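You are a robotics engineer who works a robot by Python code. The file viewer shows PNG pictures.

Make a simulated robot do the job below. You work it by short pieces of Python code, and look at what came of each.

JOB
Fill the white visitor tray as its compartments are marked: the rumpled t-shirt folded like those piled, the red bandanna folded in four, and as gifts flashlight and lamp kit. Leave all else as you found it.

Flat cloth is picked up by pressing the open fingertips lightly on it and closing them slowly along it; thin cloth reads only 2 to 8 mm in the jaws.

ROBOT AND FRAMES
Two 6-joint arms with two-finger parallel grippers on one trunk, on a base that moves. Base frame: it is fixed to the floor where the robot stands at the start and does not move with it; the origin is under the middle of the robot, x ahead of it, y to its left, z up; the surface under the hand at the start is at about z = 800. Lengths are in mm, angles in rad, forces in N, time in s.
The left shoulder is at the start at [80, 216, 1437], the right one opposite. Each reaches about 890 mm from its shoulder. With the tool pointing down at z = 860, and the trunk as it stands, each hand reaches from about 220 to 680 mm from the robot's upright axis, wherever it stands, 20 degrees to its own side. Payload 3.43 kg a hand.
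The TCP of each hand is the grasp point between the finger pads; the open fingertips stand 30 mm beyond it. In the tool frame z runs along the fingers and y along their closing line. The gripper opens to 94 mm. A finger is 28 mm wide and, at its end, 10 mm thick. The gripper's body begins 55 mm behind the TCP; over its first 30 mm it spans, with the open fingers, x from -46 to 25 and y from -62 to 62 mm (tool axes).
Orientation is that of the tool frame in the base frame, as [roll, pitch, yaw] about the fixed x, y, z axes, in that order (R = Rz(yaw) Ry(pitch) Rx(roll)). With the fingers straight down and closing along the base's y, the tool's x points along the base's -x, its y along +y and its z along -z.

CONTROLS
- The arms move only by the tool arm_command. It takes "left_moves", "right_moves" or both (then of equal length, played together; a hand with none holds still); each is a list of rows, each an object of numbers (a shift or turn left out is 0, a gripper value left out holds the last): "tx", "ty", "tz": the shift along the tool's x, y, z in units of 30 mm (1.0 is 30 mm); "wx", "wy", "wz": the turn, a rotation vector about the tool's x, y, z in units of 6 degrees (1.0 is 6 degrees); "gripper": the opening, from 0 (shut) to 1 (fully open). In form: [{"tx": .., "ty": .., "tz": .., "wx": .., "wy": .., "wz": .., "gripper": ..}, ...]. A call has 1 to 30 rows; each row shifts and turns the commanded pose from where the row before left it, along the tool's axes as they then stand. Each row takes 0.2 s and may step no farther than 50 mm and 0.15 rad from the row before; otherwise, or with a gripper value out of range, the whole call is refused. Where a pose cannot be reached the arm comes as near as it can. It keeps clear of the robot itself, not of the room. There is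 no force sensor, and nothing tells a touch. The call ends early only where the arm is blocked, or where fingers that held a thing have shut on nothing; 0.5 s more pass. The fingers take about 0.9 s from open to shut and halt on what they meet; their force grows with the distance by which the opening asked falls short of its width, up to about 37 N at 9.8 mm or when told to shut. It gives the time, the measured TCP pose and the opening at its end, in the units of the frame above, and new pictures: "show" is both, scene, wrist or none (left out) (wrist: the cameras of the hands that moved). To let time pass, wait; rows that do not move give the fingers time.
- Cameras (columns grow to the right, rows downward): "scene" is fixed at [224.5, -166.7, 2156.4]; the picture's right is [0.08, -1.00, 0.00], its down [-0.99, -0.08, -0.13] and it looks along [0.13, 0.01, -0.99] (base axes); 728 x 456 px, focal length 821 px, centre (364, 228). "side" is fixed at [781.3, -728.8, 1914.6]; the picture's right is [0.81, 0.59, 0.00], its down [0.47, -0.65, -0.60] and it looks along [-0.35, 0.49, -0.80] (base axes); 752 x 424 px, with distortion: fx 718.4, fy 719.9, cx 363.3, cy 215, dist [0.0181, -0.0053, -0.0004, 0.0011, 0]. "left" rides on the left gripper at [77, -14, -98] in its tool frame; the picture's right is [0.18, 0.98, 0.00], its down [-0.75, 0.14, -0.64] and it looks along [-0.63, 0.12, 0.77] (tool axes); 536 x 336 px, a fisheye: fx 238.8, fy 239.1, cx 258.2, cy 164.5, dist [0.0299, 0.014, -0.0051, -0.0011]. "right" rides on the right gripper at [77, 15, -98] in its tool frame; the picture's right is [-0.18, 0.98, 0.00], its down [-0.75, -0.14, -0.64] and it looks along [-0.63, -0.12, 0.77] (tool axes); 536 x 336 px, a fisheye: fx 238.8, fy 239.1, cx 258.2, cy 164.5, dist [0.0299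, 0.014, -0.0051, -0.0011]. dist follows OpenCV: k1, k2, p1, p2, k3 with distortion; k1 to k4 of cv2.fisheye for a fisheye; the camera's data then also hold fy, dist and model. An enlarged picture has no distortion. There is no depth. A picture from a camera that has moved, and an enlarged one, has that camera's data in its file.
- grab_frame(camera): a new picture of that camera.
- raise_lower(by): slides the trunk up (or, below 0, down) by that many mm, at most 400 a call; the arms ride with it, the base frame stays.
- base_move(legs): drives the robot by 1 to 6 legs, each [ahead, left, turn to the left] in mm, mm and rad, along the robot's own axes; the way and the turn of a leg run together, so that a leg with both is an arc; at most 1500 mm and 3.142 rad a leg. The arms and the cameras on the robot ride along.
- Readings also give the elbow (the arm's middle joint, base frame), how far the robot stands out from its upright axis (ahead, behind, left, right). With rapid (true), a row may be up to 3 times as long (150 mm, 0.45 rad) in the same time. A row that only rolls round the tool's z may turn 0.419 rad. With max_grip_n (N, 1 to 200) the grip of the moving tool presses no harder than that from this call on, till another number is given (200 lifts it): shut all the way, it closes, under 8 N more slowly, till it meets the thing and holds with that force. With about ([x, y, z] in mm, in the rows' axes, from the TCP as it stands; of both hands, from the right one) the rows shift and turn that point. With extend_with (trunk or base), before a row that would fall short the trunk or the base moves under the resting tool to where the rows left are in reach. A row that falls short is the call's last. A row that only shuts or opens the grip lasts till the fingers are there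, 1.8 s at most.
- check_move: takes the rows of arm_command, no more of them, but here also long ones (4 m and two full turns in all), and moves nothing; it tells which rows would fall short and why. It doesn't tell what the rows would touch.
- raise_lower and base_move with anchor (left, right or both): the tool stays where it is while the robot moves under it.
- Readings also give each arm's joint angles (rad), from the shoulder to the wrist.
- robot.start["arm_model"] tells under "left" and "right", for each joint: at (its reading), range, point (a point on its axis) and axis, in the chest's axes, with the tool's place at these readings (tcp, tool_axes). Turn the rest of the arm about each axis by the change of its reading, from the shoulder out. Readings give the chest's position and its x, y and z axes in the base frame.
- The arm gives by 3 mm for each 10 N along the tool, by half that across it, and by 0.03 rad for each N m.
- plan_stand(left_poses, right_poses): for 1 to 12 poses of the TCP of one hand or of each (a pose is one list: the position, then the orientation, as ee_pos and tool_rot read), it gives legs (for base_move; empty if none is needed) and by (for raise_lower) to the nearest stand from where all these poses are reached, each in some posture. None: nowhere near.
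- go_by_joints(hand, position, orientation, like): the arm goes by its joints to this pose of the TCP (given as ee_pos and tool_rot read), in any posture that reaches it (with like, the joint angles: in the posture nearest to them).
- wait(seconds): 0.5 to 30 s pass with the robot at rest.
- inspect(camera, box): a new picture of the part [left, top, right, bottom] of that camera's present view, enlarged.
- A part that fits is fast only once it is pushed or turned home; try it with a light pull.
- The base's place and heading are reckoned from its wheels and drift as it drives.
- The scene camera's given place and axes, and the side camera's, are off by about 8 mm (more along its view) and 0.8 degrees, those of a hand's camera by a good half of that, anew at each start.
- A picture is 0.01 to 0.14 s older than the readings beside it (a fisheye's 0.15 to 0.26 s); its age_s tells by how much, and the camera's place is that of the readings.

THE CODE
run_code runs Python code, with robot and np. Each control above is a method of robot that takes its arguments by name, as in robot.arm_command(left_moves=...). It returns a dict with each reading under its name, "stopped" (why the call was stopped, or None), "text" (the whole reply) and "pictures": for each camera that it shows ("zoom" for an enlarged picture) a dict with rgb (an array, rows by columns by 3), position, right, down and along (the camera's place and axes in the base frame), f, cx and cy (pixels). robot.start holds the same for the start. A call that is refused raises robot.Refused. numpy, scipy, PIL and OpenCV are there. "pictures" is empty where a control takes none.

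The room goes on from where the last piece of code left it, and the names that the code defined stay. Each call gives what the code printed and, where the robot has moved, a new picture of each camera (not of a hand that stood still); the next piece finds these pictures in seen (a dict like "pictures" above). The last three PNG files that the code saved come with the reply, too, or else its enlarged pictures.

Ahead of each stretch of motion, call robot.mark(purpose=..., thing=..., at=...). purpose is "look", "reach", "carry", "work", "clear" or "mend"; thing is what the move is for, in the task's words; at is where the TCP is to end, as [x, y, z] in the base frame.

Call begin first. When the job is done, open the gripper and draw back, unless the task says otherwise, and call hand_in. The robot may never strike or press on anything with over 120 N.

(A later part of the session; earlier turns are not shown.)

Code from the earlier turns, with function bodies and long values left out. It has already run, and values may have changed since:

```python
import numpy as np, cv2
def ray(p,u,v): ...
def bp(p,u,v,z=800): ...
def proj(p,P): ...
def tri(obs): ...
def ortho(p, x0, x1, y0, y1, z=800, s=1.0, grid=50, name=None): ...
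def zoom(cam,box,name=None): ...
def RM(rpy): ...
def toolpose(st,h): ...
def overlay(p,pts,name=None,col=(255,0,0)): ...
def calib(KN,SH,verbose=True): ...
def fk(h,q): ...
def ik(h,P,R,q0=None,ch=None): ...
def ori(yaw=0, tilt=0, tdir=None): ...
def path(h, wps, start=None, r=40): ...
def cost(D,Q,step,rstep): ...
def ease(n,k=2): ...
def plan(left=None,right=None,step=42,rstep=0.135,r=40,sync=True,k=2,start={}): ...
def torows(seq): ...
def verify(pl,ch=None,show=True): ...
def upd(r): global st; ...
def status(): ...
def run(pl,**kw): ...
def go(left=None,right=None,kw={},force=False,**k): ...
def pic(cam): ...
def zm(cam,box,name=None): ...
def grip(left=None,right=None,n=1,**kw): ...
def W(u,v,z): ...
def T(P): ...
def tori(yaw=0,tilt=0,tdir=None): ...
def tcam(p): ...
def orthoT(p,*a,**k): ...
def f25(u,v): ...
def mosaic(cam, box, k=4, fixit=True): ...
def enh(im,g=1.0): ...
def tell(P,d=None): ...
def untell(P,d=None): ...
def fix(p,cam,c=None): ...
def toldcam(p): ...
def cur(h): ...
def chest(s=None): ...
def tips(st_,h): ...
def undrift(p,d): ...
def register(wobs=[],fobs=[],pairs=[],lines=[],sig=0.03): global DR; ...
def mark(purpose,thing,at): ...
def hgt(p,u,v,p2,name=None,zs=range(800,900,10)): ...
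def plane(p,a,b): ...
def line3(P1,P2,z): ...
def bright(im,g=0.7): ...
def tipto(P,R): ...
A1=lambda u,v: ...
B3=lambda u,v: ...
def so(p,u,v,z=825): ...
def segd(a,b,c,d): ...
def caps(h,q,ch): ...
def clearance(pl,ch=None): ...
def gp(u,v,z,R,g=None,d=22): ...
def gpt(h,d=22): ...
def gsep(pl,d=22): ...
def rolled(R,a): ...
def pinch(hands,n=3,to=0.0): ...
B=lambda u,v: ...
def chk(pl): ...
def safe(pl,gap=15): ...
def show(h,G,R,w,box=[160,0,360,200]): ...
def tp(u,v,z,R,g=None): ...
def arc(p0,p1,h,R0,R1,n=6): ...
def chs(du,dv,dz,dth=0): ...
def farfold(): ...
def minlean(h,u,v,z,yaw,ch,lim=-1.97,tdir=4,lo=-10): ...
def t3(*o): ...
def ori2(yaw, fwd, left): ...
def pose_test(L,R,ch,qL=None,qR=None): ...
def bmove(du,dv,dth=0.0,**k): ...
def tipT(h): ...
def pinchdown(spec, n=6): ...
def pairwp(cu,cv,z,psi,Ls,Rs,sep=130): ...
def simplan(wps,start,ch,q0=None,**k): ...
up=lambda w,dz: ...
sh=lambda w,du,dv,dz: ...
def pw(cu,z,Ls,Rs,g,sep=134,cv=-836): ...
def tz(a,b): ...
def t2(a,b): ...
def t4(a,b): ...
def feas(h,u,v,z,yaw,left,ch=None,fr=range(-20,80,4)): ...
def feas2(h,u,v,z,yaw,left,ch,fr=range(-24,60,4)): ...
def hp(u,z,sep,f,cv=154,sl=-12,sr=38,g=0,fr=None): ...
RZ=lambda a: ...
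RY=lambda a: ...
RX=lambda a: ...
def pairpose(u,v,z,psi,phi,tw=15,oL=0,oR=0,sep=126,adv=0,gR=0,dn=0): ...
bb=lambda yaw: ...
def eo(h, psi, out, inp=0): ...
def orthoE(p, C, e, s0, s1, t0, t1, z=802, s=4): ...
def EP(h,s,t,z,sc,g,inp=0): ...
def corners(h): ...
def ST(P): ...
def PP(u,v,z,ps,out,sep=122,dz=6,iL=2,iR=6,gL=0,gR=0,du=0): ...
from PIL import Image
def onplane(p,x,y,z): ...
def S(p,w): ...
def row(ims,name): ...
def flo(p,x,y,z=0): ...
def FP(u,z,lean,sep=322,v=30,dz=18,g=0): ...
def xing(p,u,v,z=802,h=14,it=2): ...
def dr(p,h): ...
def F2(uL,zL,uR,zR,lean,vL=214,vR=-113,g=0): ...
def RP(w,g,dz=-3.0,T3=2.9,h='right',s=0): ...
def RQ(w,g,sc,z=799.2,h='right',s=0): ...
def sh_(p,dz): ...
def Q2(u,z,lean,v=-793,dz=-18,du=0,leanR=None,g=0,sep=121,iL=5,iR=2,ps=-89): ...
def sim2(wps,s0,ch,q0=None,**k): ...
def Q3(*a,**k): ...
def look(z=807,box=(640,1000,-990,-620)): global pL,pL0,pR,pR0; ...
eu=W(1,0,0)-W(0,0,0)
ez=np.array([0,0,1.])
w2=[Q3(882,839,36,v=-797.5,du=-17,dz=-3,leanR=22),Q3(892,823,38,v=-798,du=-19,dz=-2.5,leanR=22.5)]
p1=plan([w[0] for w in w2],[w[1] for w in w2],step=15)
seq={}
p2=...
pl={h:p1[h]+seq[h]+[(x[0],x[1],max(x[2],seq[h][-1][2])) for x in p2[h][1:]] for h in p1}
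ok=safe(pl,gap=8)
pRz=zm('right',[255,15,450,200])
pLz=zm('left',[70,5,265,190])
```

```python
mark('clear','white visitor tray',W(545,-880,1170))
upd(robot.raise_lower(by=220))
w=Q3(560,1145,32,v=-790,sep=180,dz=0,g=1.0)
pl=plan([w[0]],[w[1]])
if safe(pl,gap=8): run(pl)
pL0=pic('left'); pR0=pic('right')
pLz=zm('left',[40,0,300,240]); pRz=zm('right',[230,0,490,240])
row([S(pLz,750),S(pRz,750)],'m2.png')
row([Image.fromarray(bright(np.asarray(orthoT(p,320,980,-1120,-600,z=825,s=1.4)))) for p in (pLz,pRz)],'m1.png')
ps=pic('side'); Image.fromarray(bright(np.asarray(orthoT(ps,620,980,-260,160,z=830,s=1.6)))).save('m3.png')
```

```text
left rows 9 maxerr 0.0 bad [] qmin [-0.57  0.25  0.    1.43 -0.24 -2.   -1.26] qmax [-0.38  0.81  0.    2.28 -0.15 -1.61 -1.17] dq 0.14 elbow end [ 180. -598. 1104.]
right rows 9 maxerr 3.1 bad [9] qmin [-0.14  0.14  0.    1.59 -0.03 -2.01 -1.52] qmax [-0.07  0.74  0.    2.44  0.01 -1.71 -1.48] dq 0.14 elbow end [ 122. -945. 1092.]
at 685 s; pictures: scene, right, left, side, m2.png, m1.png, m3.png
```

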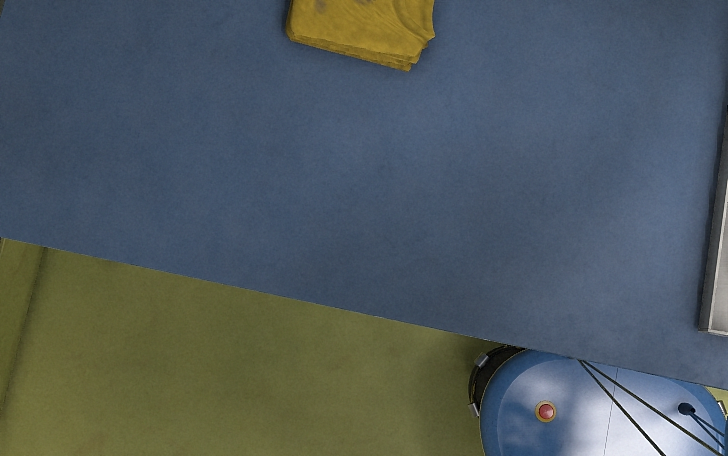

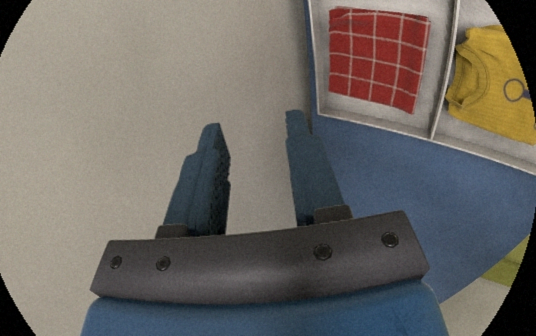

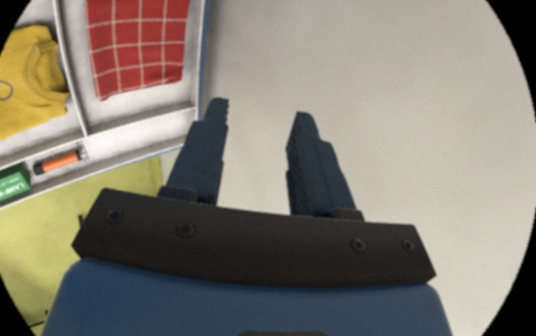

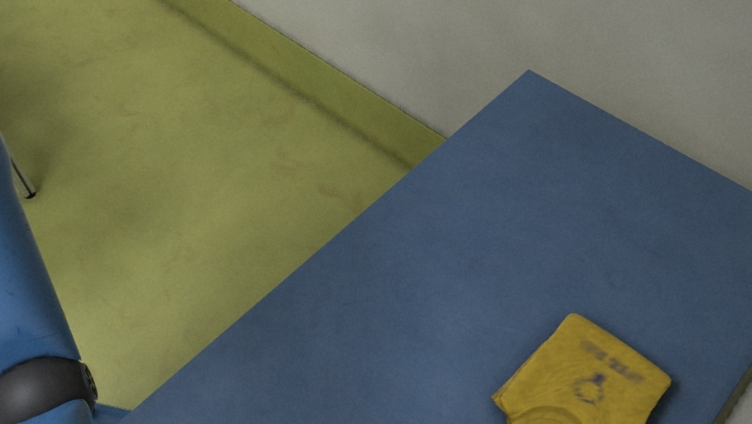

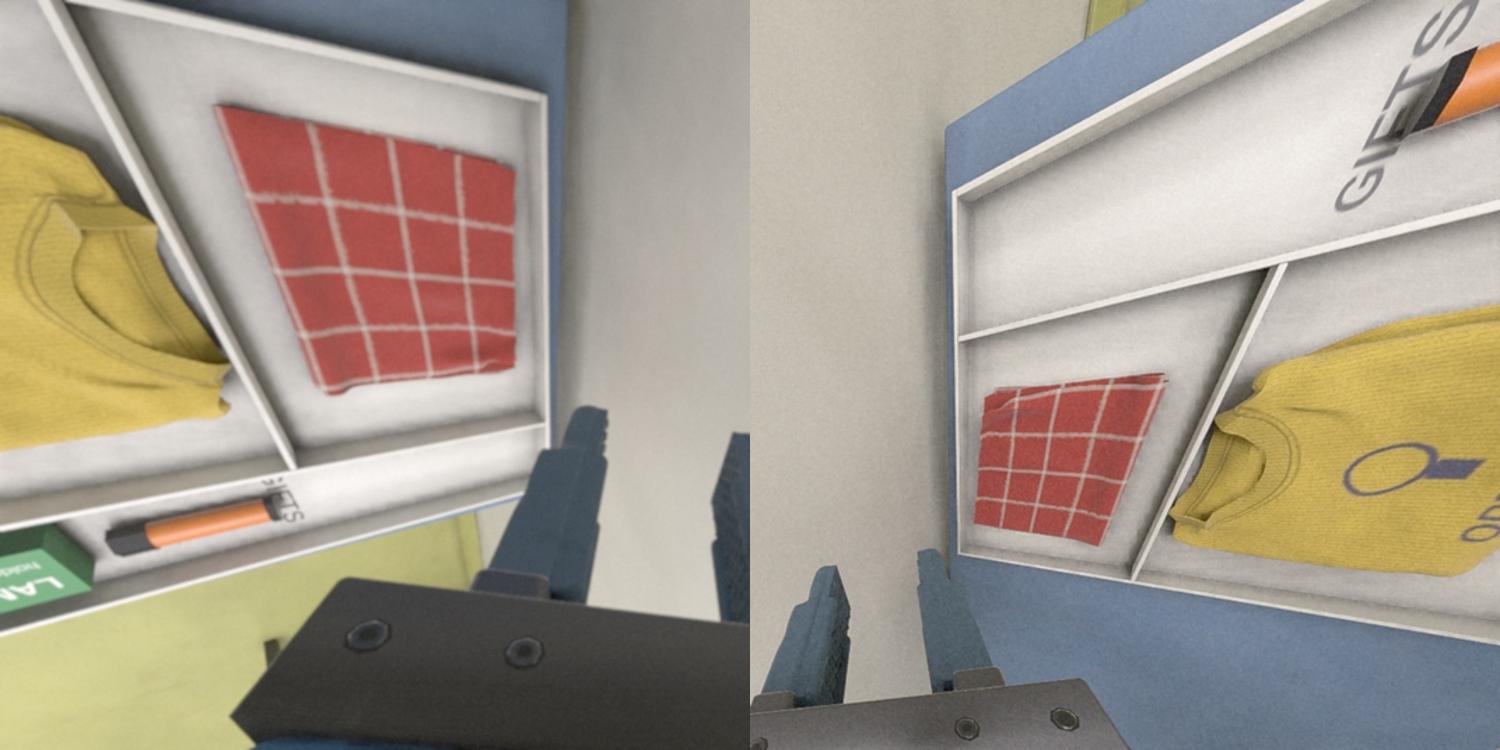

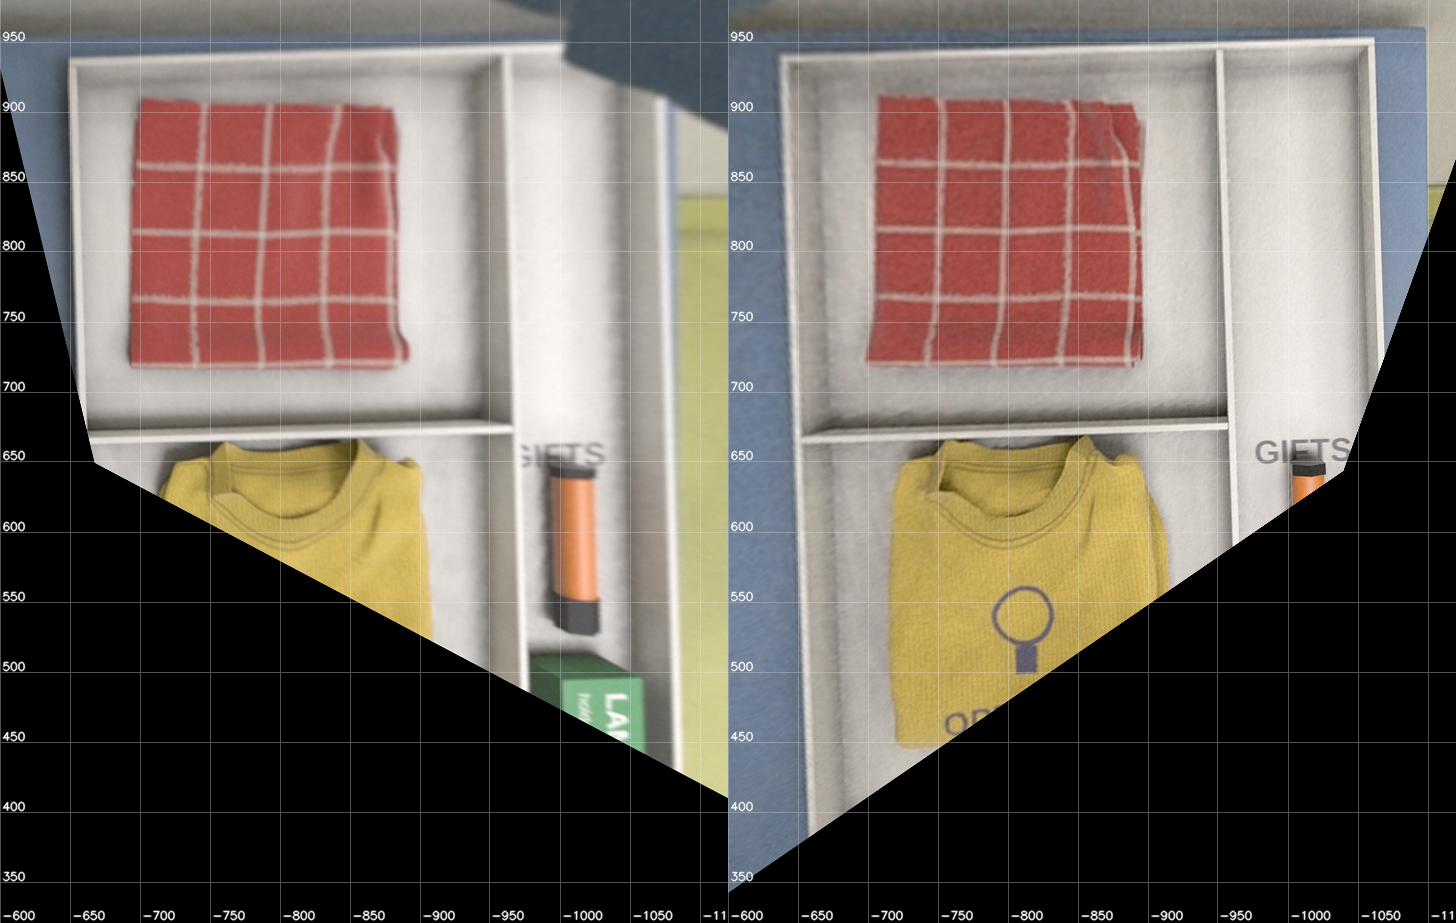

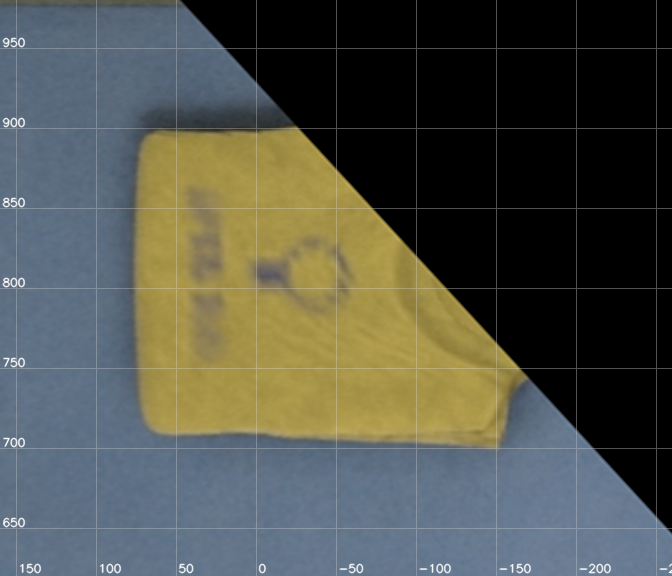

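```python
w=Q3(590,1160,38,v=-790,sep=180,dz=0,g=1.0)
pl=plan([w[0]],[w[1]])
mark('clear','white visitor tray',W(572,-880,1184))
if safe(pl,gap=8): run(pl)
pL0=pic('left'); pR0=pic('right')
row([Image.fromarray(bright(np.asarray(orthoT(p,320,980,-1120,-600,z=825,s=1.4)))) for p in (pL0,pR0)],'m1.png')
```

```text
left at [ 475.71016896 -764.03578825 1185.9       ] err [-1.9 -0.7  2.3] rot err 0.008 w 94.1
right at [ 459.38966567 -945.21550889 1183.5       ] err [-0.7  1.  -0.1] rot err 0.006 w 93.7
at 687 s; pictures: scene, right, left, side, m1.png
```

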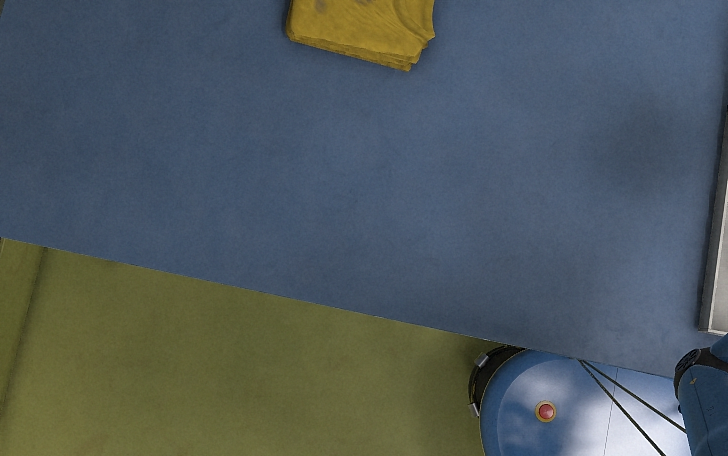

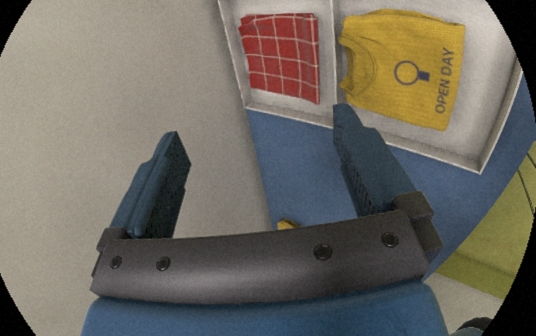

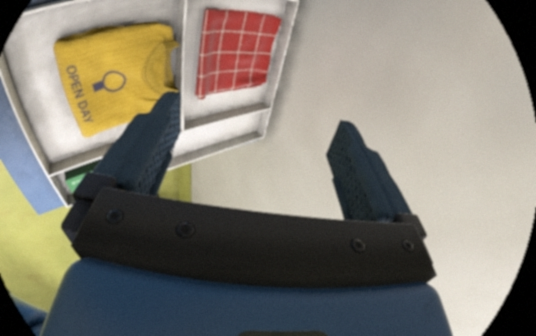

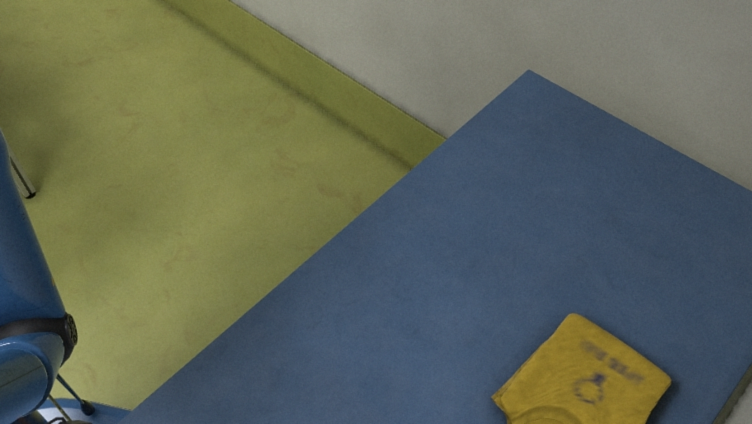

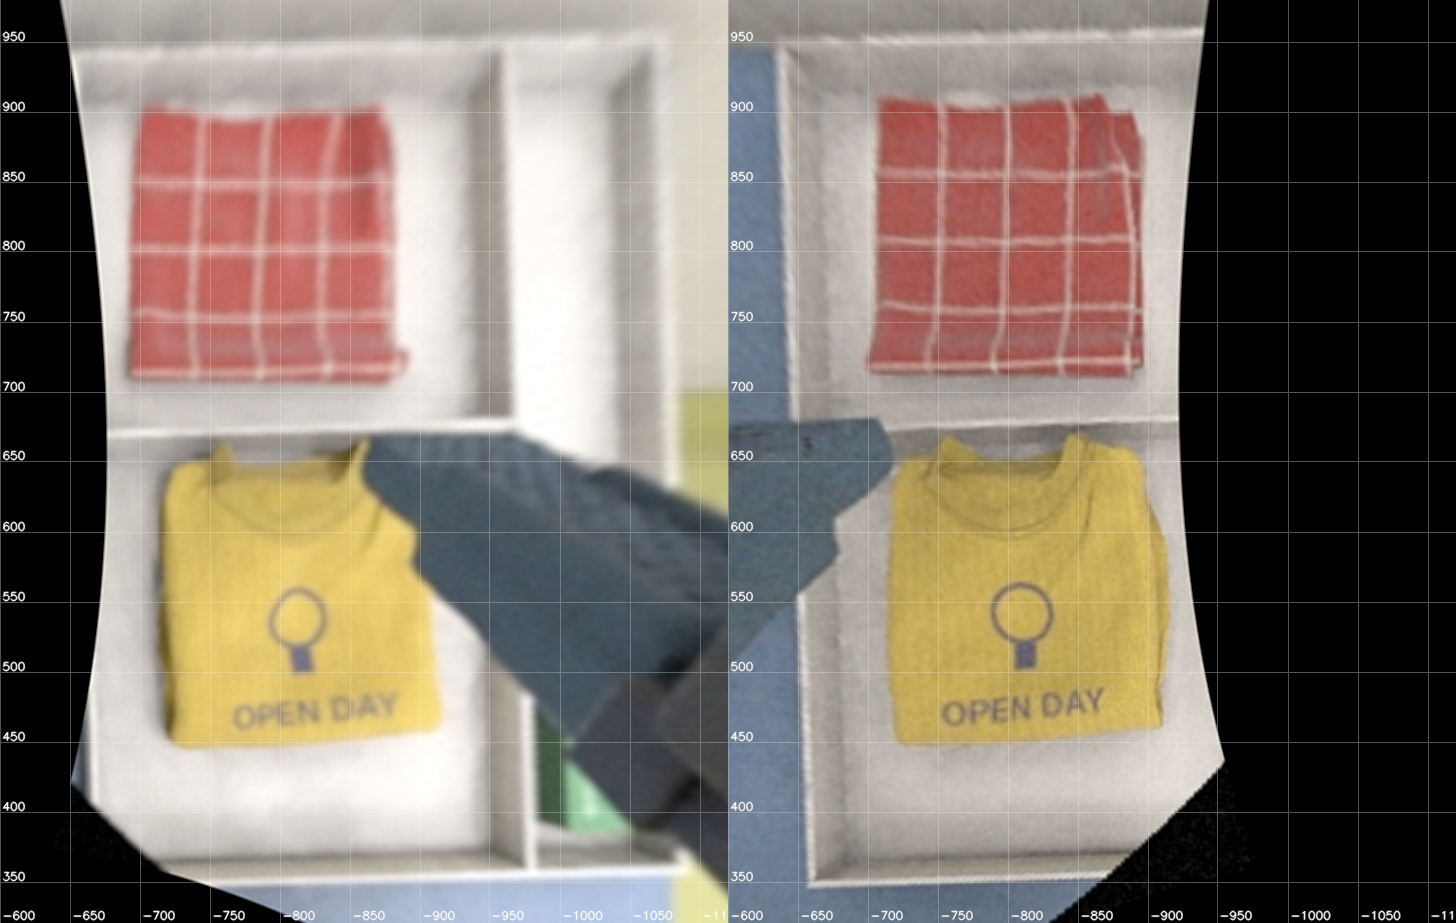

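Request:
hand_in()

```text
Handed in.
```

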